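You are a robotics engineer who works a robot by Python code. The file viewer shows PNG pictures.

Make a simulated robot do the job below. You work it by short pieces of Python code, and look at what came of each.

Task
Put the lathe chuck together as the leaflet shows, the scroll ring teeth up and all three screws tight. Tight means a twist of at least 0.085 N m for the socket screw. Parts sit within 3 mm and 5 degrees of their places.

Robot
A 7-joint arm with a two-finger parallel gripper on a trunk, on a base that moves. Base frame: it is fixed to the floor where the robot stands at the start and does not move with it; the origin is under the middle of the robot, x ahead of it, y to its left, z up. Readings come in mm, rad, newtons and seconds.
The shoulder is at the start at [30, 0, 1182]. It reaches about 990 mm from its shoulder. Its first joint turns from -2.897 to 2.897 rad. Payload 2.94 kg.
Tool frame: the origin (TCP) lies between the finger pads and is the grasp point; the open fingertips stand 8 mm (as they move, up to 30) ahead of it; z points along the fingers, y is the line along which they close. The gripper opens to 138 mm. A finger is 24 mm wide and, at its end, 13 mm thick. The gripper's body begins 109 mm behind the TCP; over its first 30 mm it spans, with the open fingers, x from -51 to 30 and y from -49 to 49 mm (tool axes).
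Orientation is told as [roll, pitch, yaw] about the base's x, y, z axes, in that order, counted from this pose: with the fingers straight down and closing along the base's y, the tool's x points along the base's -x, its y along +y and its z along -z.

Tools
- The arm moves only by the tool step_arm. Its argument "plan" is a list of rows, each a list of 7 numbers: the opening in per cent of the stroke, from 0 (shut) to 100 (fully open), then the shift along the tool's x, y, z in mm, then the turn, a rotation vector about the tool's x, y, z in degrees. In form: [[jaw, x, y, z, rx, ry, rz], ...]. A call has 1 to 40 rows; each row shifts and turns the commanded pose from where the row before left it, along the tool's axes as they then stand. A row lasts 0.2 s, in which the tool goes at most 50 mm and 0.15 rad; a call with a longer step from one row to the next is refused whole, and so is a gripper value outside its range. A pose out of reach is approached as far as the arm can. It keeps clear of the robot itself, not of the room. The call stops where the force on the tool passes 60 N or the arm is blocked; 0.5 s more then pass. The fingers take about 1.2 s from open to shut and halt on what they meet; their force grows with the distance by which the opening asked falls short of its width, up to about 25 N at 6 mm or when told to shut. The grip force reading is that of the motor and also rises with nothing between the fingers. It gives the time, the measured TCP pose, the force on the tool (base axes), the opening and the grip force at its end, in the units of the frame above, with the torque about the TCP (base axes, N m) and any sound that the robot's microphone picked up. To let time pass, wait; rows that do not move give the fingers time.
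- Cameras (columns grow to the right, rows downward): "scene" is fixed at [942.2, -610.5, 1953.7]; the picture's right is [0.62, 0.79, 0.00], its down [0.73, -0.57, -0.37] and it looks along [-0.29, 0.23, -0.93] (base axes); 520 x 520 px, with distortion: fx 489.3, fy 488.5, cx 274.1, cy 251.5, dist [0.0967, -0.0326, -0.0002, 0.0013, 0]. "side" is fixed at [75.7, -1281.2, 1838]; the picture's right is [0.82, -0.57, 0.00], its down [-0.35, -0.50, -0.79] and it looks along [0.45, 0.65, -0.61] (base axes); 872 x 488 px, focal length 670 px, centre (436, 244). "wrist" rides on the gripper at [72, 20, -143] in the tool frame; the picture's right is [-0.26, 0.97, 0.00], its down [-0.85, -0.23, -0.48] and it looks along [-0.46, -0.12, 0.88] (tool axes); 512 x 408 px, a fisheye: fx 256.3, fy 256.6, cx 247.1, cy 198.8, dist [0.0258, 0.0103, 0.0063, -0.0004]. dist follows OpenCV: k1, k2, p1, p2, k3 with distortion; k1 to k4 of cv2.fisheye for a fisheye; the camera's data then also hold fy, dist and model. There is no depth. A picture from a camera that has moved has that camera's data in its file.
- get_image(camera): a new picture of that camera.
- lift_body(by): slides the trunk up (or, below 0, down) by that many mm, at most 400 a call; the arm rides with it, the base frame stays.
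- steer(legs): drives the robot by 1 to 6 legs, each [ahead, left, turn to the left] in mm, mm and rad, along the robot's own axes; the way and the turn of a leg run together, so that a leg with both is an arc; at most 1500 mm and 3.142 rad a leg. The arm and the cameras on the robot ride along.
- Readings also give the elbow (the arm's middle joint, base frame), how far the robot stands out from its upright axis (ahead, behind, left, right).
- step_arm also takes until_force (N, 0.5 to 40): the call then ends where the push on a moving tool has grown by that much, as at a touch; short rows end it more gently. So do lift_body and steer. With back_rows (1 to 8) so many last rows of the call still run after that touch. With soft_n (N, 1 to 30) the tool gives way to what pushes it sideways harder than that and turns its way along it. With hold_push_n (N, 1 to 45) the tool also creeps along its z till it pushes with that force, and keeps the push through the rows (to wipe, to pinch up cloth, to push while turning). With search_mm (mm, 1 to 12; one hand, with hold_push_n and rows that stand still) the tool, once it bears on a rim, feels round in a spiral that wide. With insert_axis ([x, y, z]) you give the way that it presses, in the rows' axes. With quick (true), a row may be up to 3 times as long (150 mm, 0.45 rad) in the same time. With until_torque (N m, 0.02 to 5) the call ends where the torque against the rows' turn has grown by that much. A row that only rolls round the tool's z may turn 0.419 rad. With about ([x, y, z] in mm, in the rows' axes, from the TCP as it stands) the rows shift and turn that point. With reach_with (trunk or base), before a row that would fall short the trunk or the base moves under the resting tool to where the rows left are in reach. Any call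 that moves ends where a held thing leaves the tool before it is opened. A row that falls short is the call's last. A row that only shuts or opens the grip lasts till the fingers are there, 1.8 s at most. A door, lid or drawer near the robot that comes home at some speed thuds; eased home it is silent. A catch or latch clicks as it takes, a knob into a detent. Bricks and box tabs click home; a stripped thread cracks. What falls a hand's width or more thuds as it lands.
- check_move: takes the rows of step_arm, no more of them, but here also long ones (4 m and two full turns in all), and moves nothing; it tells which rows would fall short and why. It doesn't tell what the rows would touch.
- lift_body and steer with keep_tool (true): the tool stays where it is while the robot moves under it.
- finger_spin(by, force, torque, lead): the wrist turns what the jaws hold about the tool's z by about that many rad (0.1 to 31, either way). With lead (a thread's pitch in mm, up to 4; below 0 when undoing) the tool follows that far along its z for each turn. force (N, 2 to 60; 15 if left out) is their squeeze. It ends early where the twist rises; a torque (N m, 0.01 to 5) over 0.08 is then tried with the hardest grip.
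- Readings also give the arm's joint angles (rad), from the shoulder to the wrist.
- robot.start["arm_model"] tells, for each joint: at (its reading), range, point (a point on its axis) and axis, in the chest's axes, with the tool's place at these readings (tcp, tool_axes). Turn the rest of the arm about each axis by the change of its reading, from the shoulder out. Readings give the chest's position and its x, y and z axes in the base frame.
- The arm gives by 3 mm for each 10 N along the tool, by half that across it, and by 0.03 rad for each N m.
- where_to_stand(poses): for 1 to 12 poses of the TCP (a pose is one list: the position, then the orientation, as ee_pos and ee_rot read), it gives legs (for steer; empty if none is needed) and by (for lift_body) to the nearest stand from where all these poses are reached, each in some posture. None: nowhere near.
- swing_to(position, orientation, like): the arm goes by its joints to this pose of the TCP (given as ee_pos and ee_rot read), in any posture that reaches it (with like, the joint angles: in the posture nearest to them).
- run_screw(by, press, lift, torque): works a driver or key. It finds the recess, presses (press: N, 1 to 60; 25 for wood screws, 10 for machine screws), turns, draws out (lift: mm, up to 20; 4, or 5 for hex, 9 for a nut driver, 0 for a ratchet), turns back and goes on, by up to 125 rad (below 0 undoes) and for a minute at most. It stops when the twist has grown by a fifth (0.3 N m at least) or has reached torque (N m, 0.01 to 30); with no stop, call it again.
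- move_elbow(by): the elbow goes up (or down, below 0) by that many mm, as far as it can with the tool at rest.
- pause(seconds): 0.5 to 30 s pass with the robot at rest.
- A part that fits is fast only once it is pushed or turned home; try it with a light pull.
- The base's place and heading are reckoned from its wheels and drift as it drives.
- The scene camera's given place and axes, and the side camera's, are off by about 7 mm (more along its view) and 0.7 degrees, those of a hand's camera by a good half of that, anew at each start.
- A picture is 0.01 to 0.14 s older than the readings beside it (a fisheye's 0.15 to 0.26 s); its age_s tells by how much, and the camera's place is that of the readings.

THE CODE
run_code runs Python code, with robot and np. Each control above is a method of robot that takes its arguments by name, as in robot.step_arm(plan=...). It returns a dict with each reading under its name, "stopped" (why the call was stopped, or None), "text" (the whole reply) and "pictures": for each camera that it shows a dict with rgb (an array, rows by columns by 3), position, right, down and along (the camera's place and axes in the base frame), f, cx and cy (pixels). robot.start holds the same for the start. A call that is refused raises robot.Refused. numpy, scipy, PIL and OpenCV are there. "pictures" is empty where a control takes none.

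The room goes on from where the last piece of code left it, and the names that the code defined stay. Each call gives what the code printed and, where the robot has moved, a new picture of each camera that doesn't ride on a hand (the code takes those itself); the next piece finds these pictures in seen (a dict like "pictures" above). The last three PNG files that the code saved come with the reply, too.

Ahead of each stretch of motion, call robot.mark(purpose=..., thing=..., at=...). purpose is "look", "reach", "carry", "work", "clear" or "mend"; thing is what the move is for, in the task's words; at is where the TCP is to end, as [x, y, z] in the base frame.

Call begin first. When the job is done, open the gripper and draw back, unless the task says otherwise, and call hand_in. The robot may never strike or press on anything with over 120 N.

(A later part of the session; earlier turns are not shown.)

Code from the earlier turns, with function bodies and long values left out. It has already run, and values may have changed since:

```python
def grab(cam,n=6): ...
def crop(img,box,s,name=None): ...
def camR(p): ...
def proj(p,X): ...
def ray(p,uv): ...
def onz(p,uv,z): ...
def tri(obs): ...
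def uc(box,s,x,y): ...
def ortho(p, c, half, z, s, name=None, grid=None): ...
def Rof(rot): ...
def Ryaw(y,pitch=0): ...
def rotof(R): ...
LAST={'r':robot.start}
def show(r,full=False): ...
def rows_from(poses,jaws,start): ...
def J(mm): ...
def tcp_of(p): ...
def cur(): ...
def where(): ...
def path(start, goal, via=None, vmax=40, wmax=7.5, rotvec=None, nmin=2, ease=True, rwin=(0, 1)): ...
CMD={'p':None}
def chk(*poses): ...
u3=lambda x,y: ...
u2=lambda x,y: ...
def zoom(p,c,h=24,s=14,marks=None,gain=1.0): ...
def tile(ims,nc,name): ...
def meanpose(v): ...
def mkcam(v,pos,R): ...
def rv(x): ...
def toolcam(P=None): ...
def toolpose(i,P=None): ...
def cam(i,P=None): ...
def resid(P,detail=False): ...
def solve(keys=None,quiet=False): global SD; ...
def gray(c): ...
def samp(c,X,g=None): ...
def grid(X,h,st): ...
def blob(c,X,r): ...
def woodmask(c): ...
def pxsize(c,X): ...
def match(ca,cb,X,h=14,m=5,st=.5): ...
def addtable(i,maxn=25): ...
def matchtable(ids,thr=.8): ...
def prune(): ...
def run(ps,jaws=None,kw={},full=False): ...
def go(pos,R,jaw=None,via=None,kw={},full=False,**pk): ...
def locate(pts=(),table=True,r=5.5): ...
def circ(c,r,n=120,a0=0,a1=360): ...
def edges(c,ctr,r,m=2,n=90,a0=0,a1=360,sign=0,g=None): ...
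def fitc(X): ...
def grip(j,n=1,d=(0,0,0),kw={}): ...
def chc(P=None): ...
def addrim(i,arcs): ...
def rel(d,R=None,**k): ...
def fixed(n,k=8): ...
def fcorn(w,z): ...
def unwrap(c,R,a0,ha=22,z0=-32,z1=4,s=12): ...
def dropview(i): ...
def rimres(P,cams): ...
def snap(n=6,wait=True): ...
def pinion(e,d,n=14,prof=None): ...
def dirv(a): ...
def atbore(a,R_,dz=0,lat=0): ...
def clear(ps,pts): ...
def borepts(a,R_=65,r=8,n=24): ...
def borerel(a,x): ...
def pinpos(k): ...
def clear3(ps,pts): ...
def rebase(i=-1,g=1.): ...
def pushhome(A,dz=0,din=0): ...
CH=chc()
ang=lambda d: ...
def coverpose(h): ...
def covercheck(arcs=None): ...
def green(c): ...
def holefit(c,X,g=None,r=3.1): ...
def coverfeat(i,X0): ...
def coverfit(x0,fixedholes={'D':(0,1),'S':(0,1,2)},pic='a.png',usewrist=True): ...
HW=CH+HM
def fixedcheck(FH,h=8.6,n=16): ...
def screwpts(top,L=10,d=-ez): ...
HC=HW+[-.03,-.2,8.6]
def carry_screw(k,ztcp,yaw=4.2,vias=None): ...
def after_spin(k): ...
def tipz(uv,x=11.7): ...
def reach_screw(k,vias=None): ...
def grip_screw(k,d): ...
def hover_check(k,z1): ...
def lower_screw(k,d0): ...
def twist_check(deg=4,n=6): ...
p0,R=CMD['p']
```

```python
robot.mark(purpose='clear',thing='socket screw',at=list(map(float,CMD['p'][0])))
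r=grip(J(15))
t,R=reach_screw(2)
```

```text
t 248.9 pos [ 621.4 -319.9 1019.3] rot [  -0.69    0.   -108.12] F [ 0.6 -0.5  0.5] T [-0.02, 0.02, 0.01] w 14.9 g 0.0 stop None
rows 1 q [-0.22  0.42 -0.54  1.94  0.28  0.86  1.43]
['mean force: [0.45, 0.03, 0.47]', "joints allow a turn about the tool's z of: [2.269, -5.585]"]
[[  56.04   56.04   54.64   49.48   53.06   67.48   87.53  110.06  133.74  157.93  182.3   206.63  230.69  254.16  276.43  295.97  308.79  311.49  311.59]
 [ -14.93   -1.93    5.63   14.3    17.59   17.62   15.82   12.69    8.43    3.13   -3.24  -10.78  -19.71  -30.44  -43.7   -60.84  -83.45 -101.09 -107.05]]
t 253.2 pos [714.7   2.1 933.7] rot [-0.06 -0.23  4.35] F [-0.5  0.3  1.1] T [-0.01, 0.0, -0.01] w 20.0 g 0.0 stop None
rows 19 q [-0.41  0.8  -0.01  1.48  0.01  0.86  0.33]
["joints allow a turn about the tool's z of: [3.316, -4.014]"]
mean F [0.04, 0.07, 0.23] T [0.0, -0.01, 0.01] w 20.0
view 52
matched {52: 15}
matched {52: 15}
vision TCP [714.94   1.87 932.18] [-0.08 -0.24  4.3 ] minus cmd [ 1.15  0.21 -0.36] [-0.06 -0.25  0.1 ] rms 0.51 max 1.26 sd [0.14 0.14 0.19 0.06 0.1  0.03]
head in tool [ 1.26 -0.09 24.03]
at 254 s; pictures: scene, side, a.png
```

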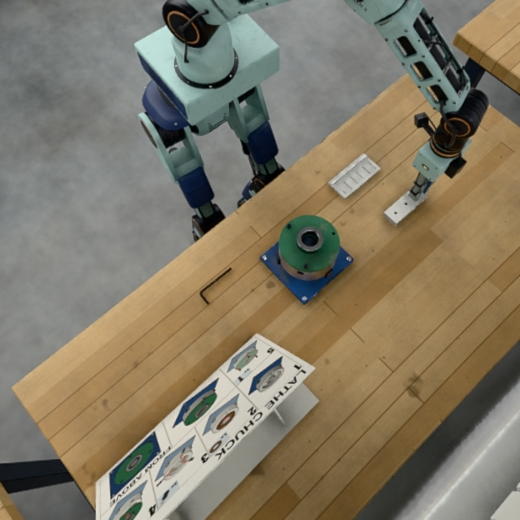

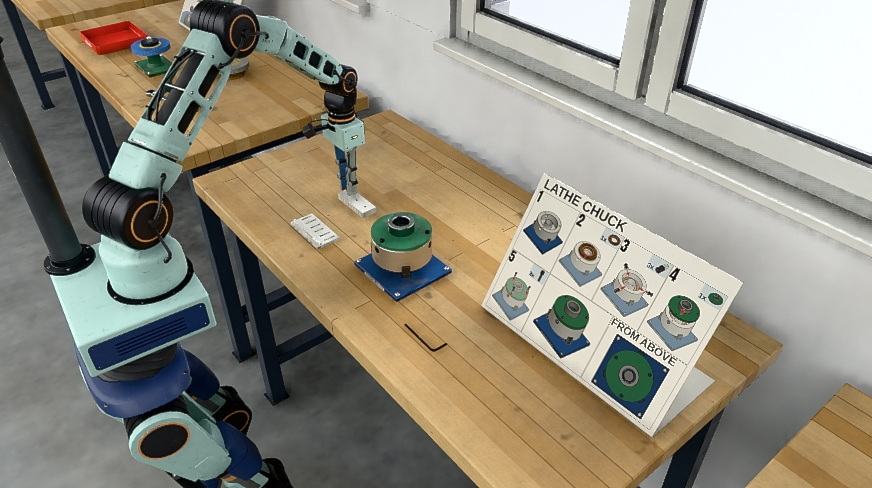

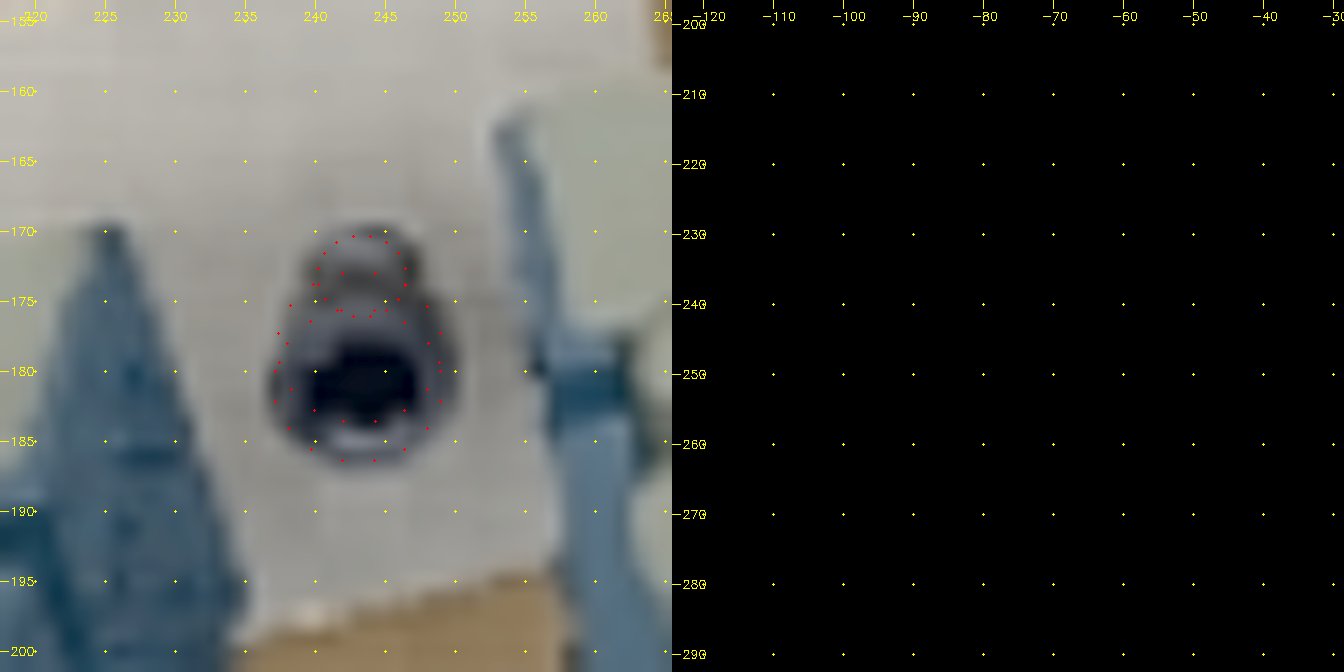

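```python
r,hT,z1=grip_screw(2,[-.9,0,.6])
if 8<r['width']<10 and abs(hT[0])<.8 and 24.2<hT[2]<26:
    rebase(g=.6)
    robot.mark(purpose='carry',thing='socket screw',at=list(map(float,np.r_[HC[2][:2],1022])))
    r=carry_screw(2,1045); t,R=hover_check(2,z1)
```

```text
t 254.3 pos [712.5   1.7 933.1] rot [-0.06 -0.23  4.35] F [-0.6  0.3 -0.4] T [0.0, -0.02, 0.0] w 8.3 g 25.6 stop None
rows 2 q [-0.41  0.79 -0.01  1.49  0.01  0.86  0.33]
["joints allow a turn about the tool's z of: [3.316, -4.014]"]
mean F [0.0, 0.08, -0.11] T [-0.02, 0.0, 0.0] w 8.3
view 53
matched {53: 14}
matched {53: 14}
vision TCP [713.47   1.68 933.22] [-0.1  -0.2   4.28] minus cmd [0.57 0.02 0.08] [-0.08 -0.21  0.08] rms 0.47 max 1.04 sd [0.14 0.14 0.19 0.06 0.09 0.03]
head in tool [-0.24  0.   25.08]
[[ 311.53  311.53  311.53  311.03  305.17  287.86  263.03  234.56  204.46  173.62  142.47  111.3    80.49   60.67   55.95]
 [-105.91  -98.91  -88.91  -78.95  -55.55  -29.67  -10.76    2.14   10.61   15.72   18.01   17.59   13.75    6.93    1.9 ]]
t 258.3 pos [ 693.3 -254.4 1046.1] rot [0.06 0.17 4.35] F [-0.2  0.4 -0.1] T [-0.04, 0.0, -0.01] w 8.3 g 25.0 stop None
rows 15 q [ 0.01  0.47 -0.07  1.69  0.04  0.98 -0.17]
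["joints allow a turn about the tool's z of: [3.84, -3.665]"]
mean F [0.19, 0.26, 0.02] T [-0.01, -0.02, 0.0] w 8.3
view 54
matched {54: 18}
matched {54: 17}
vision TCP [ 692.27 -254.7  1045.34] [-0.06  0.14  4.29] minus cmd [-0.85 -0.44  0.34] [-0.07  0.14  0.09] rms 0.49 max 1.6 sd [0.27 0.26 0.23 0.06 0.08 0.03]
tip-hole [-0.74 -0.48  3.66]
at 259 s; pictures: scene, side, a.png
```

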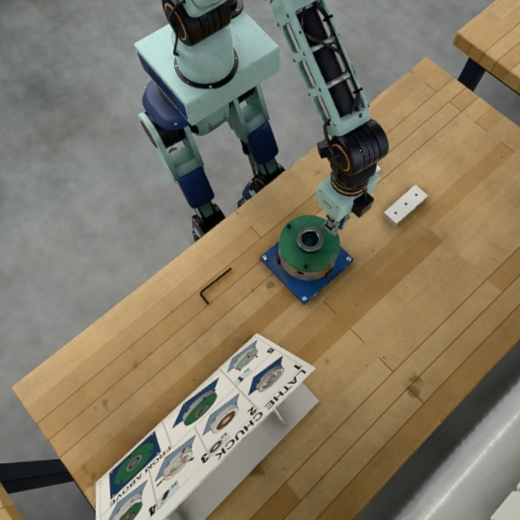

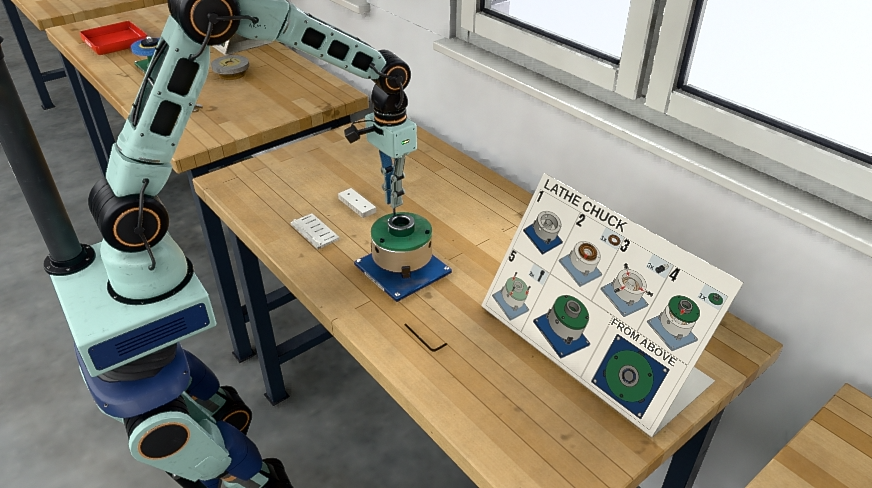

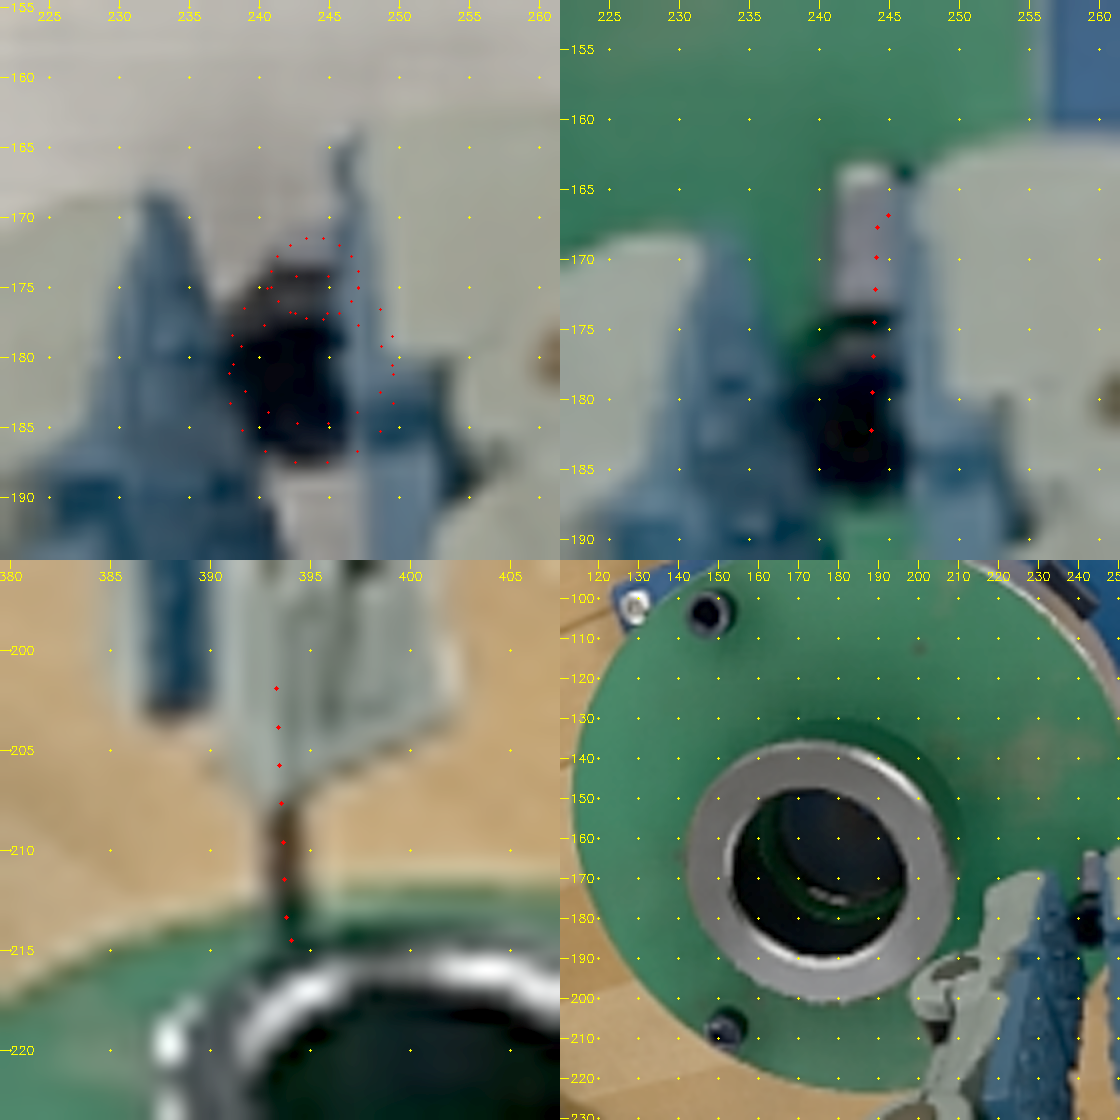

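```python
t,R=lower_screw(2,[1.0,.3,0])
```

```text
t 261.9 pos [ 694.4 -253.9 1023.2] rot [0.06 0.17 4.35] F [0.4 0.3 0.7] T [0.03, -0.01, -0.02] w 9.0 g 25.0 stop stopped in row 12: the force on the tool changed by as much as was asked; the commanded pose now lies on the row's line, as far along as the tool got
rows 12 q [ 0.01  0.51 -0.07  1.71  0.04  0.93 -0.17]
["joints allow a turn about the tool's z of: [3.84, -3.665]", "stopped in row 12: the force on the tool changed by as much as was asked; the commanded pose now lies on the row's line, as far along as the tool got"]
mean F [-0.11, -0.11, -0.06] T [-0.01, 0.01, 0.01] w 9.0
view 55
matched {55: 17}
matched {55: 17}
vision TCP [ 693.6  -254.06 1021.76] [-0.    0.14  4.28] minus cmd [-0.51 -0.1   2.26] [-0.01  0.14  0.08] rms 0.41 max 1.17 sd [0.28 0.25 0.23 0.06 0.09 0.03]
tip below cover top 19.92085122179253 tcp over cover [ 0.49  0.2  35.16]
at 262 s; pictures: scene, side
```

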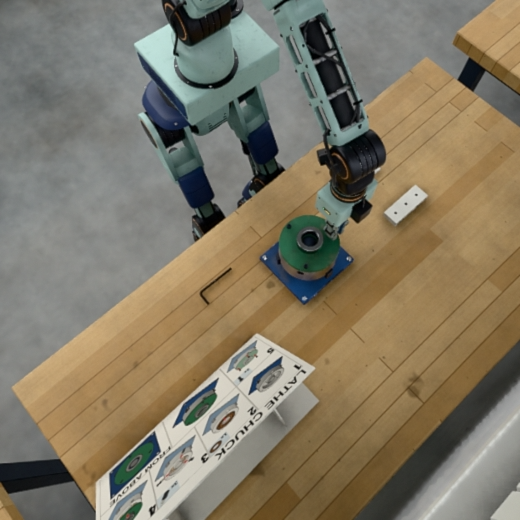

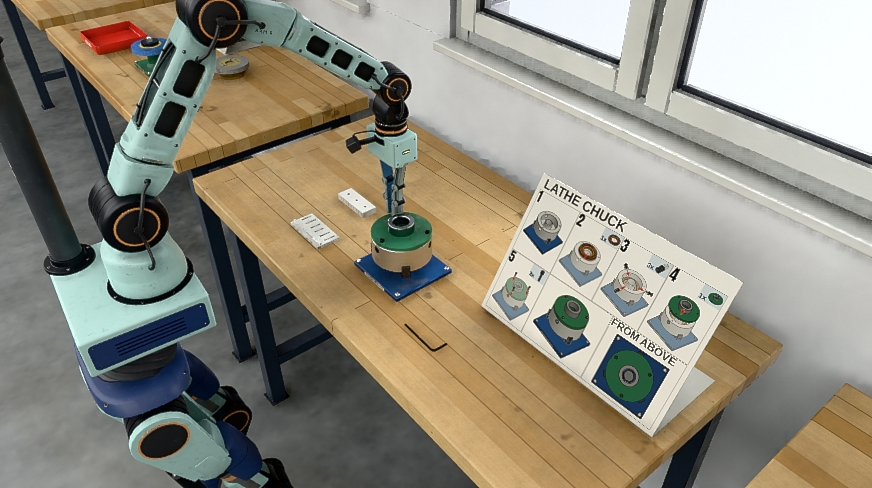

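```python
robot.mark(purpose='work',thing='socket screw',at=list(map(float,HC[2]+[0,0,31.5])))
r=show(robot.finger_spin(by=31,lead=0.8,torque=0.13),True)
t,R=after_spin(2)
```

```text
time_s: 319.5
ee_pos: [694.2, -253.0, 1019.6]
ee_rot: [-0.006, 0.009, -1.456]
wrist_force: [0.4, -1.4, 0.2]
mean force: [-0.31, -0.16, 0.33]
wrist_torque: [0.02, 0.03, 0.03]
width: 15.3
grasp_force: 0.1
joint angles: [-0.178, 0.536, -0.323, 1.712, 0.211, 0.935, 1.229]
elbow: [403.7, -197.8, 1472.4]
trunk travel left (down, up): [-401.0, 53.0]
robot x, y, heading: [160.7, -224.6, -0.0]
stands out: [584.0, 283.0, 283.0, 283.0]
chest position: [161.5, -223.8, 1181.3]
chest axes: [[1.0, 0.0021, 0.0], [-0.0021, 1.0, 0.0], [0.0, 0.0, 1.0]]
fingers rolled: 24.853
strokes: 11
stopped: the twist at the wrist rose to the torque asked for
mean F [-0.22, 0.13, 0.24] T [0.0, 0.0, 0.05] w 15.3
view 56
matched {56: 19}
matched {56: 19}
vision TCP [ 693.41 -254.35 1017.78] [ -0.43   0.46 -83.46] minus cmd [-0.79 -1.35 -1.82] [-0.06  0.08 -0.04] rms 0.3 max 0.75 sd [0.21 0.26 0.18 0.09 0.05 0.03]
tcp over cover [ 0.3  -0.09 31.18]
at 320 s; pictures: scene, side, a.png
```

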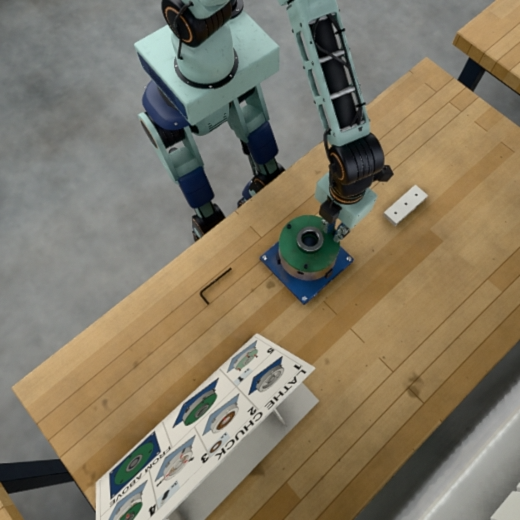

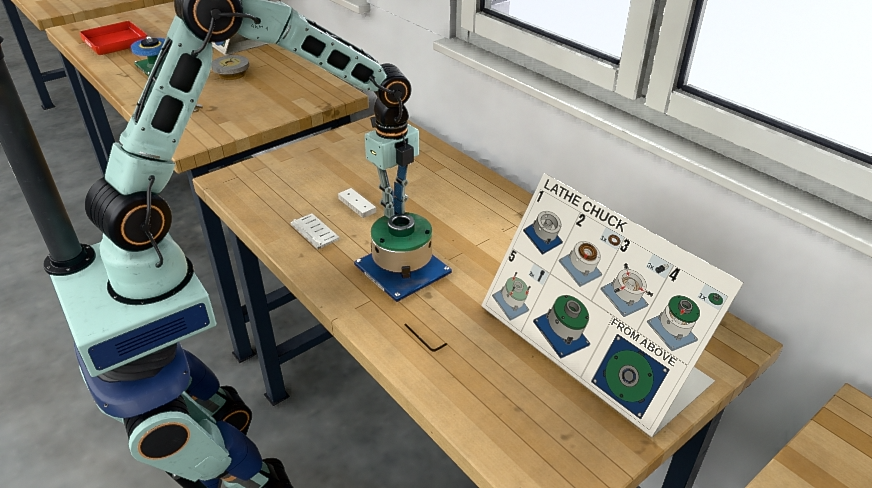

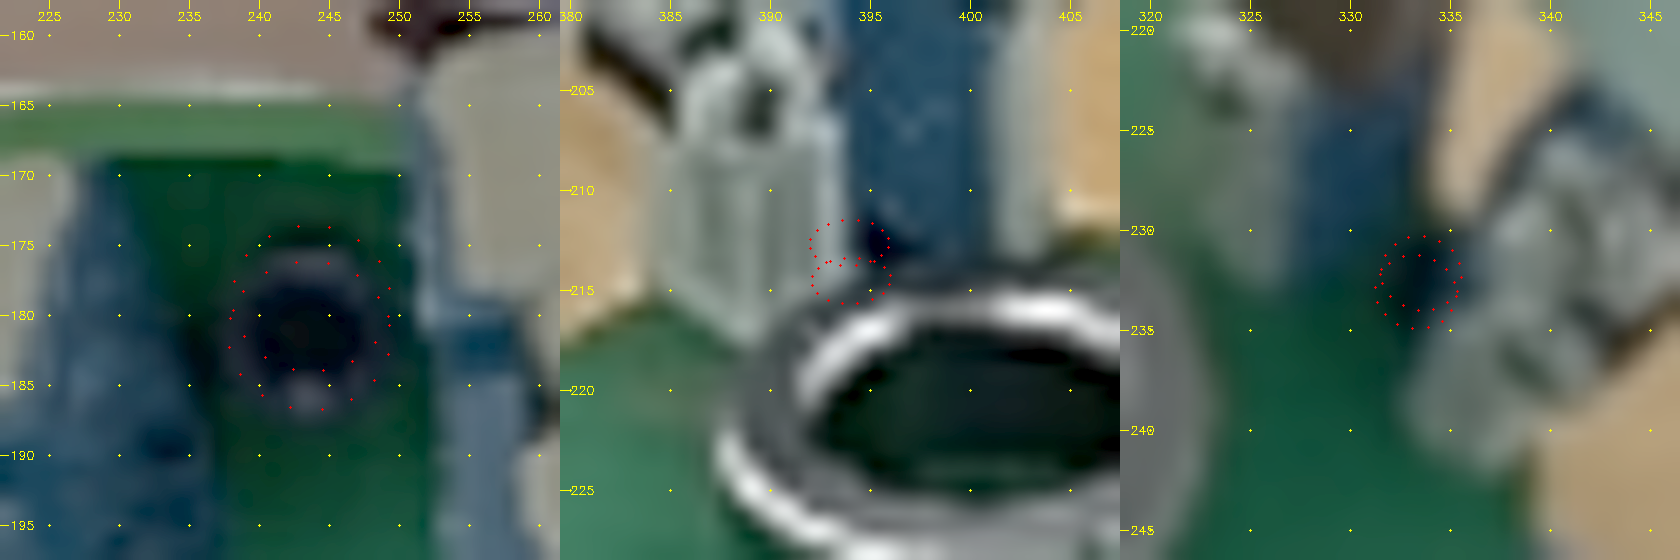

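```python
s0,R=CMD['p']; g=np.array([665,-185,1110.])
robot.mark(purpose='clear',thing='lathe chuck',at=list(map(float,g)))
up=[(s0+[0,0,h],R) for h in (7,20)]
ps=up+path(up[-1],(g,R),[s0+[0,0,70]],vmax=25)
r=run(ps,[J(15.3)]*3+[100]*(len(ps)-3))
r=robot.pause(seconds=1); p=snap(); t,R=locate()
Dn=fixed('D',12); Sn=fixed('S',12)
X=np.vstack([circ(HW[j]+[0,0,8.6+h],4.3,8) for h in (0,5) for j in range(3)])
tile([zoom(cam(-1),proj(cam(-1),CH),60,6,None,1.2),zoom(Dn,proj(Dn,CH),40,9,None,1.2),zoom(cam(-1),proj(cam(-1),CH),60,6,proj(cam(-1),X),1.2),zoom(Sn,proj(Sn,CH),40,9,None,1.2)],2,'a.png')
```

```text
t 322.3 pos [ 664.8 -186.3 1110. ] rot [ -0.34   0.11 -83.37] F [ 0.1 -1.  -0.8] T [-0.01, 0.01, 0.0] w 138.0 g 0.1 stop None
rows 9 q [-0.34  0.34 -0.33  1.71  0.12  1.11  1.43]
["joints allow a turn about the tool's z of: [2.269, -4.712]"]
mean F [0.51, -0.11, -0.07] T [-0.01, -0.03, 0.0] w 138.0
view 57
matched {57: 24}
matched {57: 25}
vision TCP [ 664.74 -186.23 1110.9 ] [ -0.42   0.19 -83.42] minus cmd [-0.26 -1.23  0.9 ] [-0.27 -0.05  0.04] rms 0.29 max 0.8 sd [0.27 0.33 0.25 0.07 0.05 0.03]
at 324 s; pictures: scene, side, a.png
```

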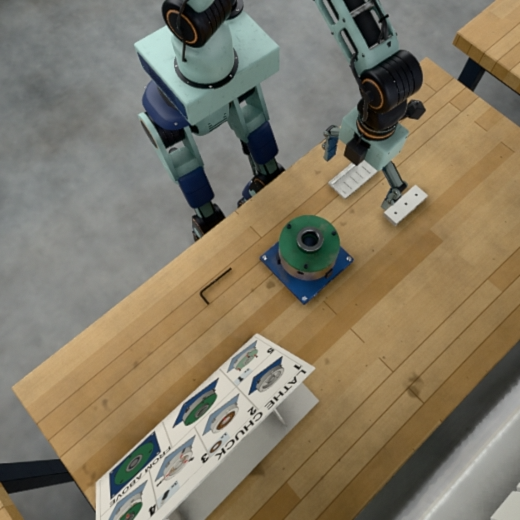

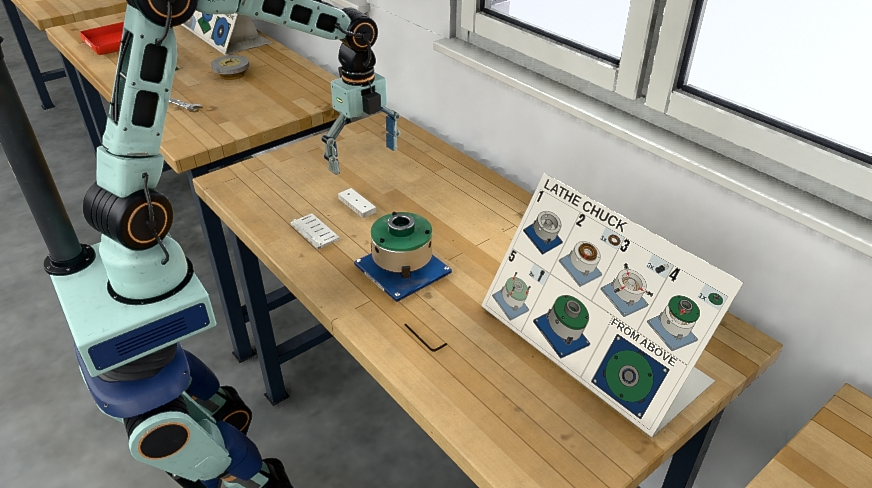

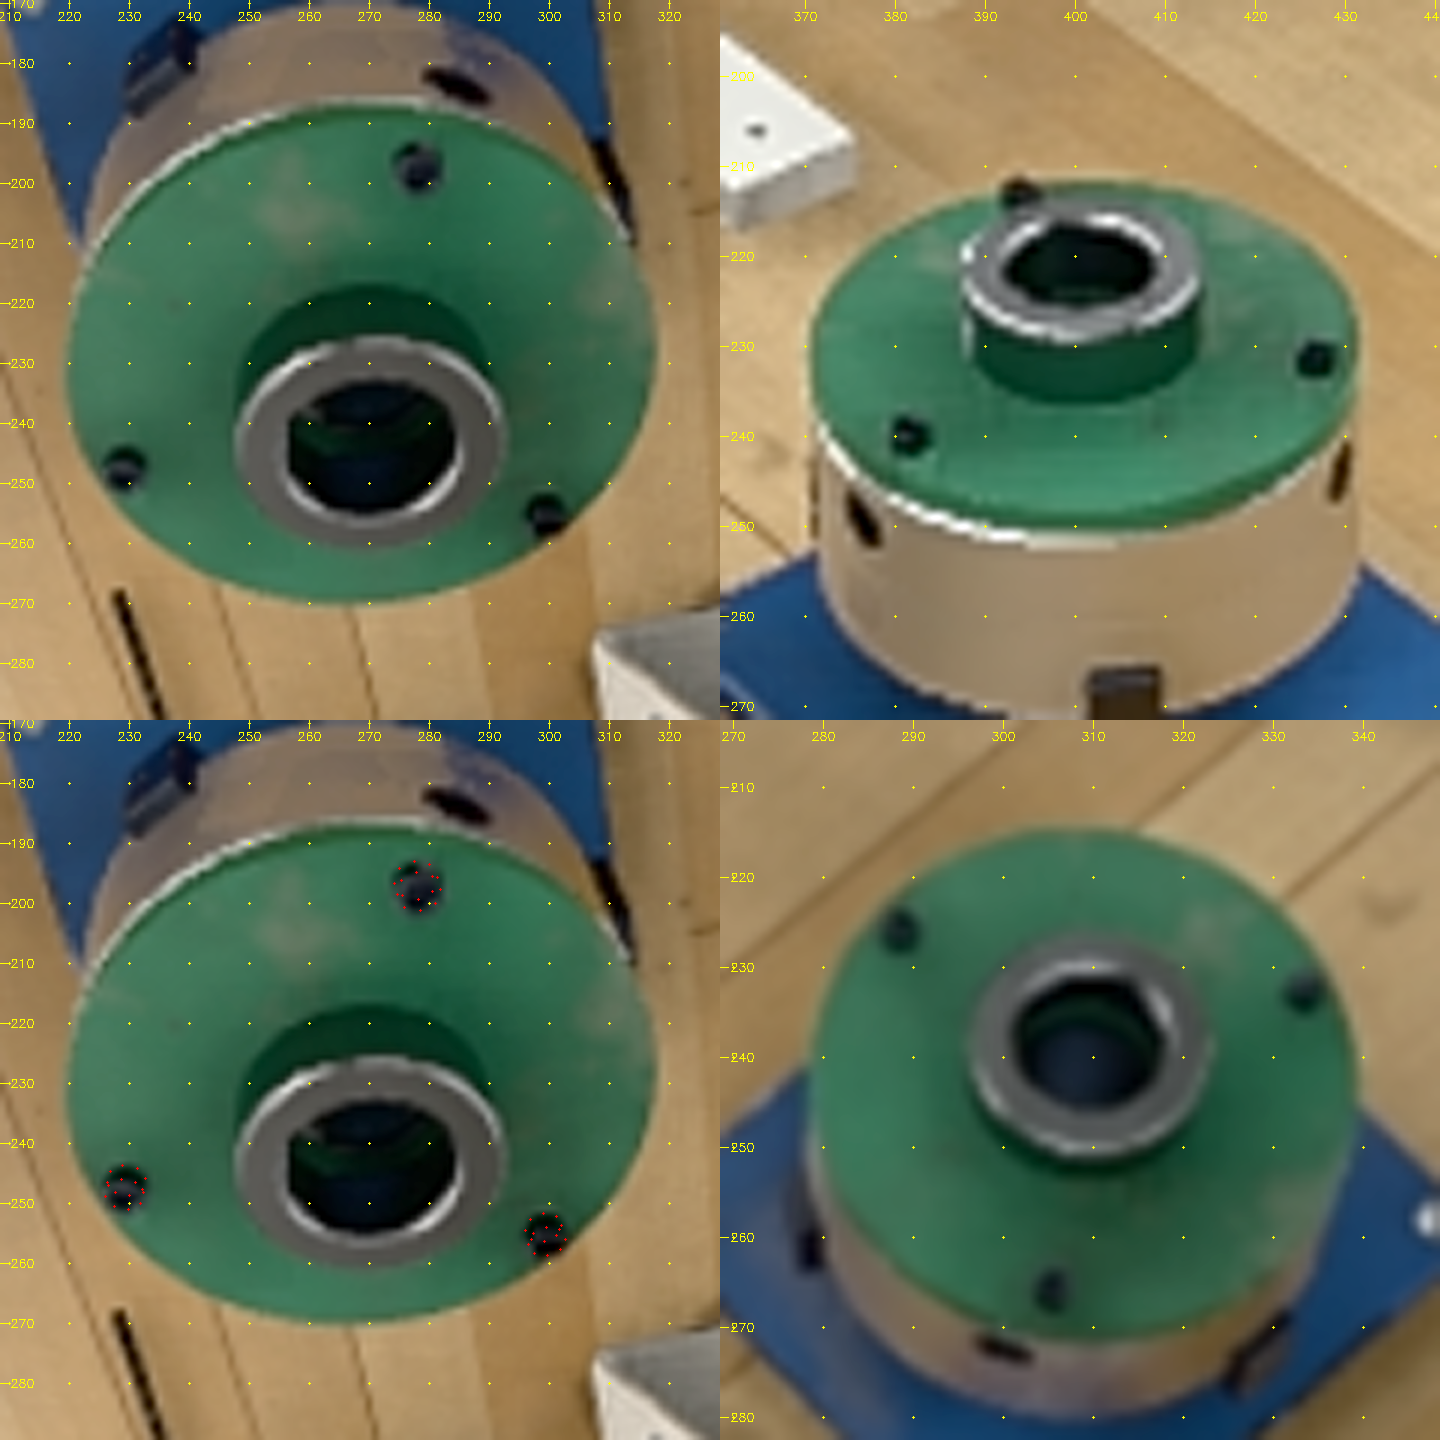

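Request:
hand_in()

```text
Handed in.
```

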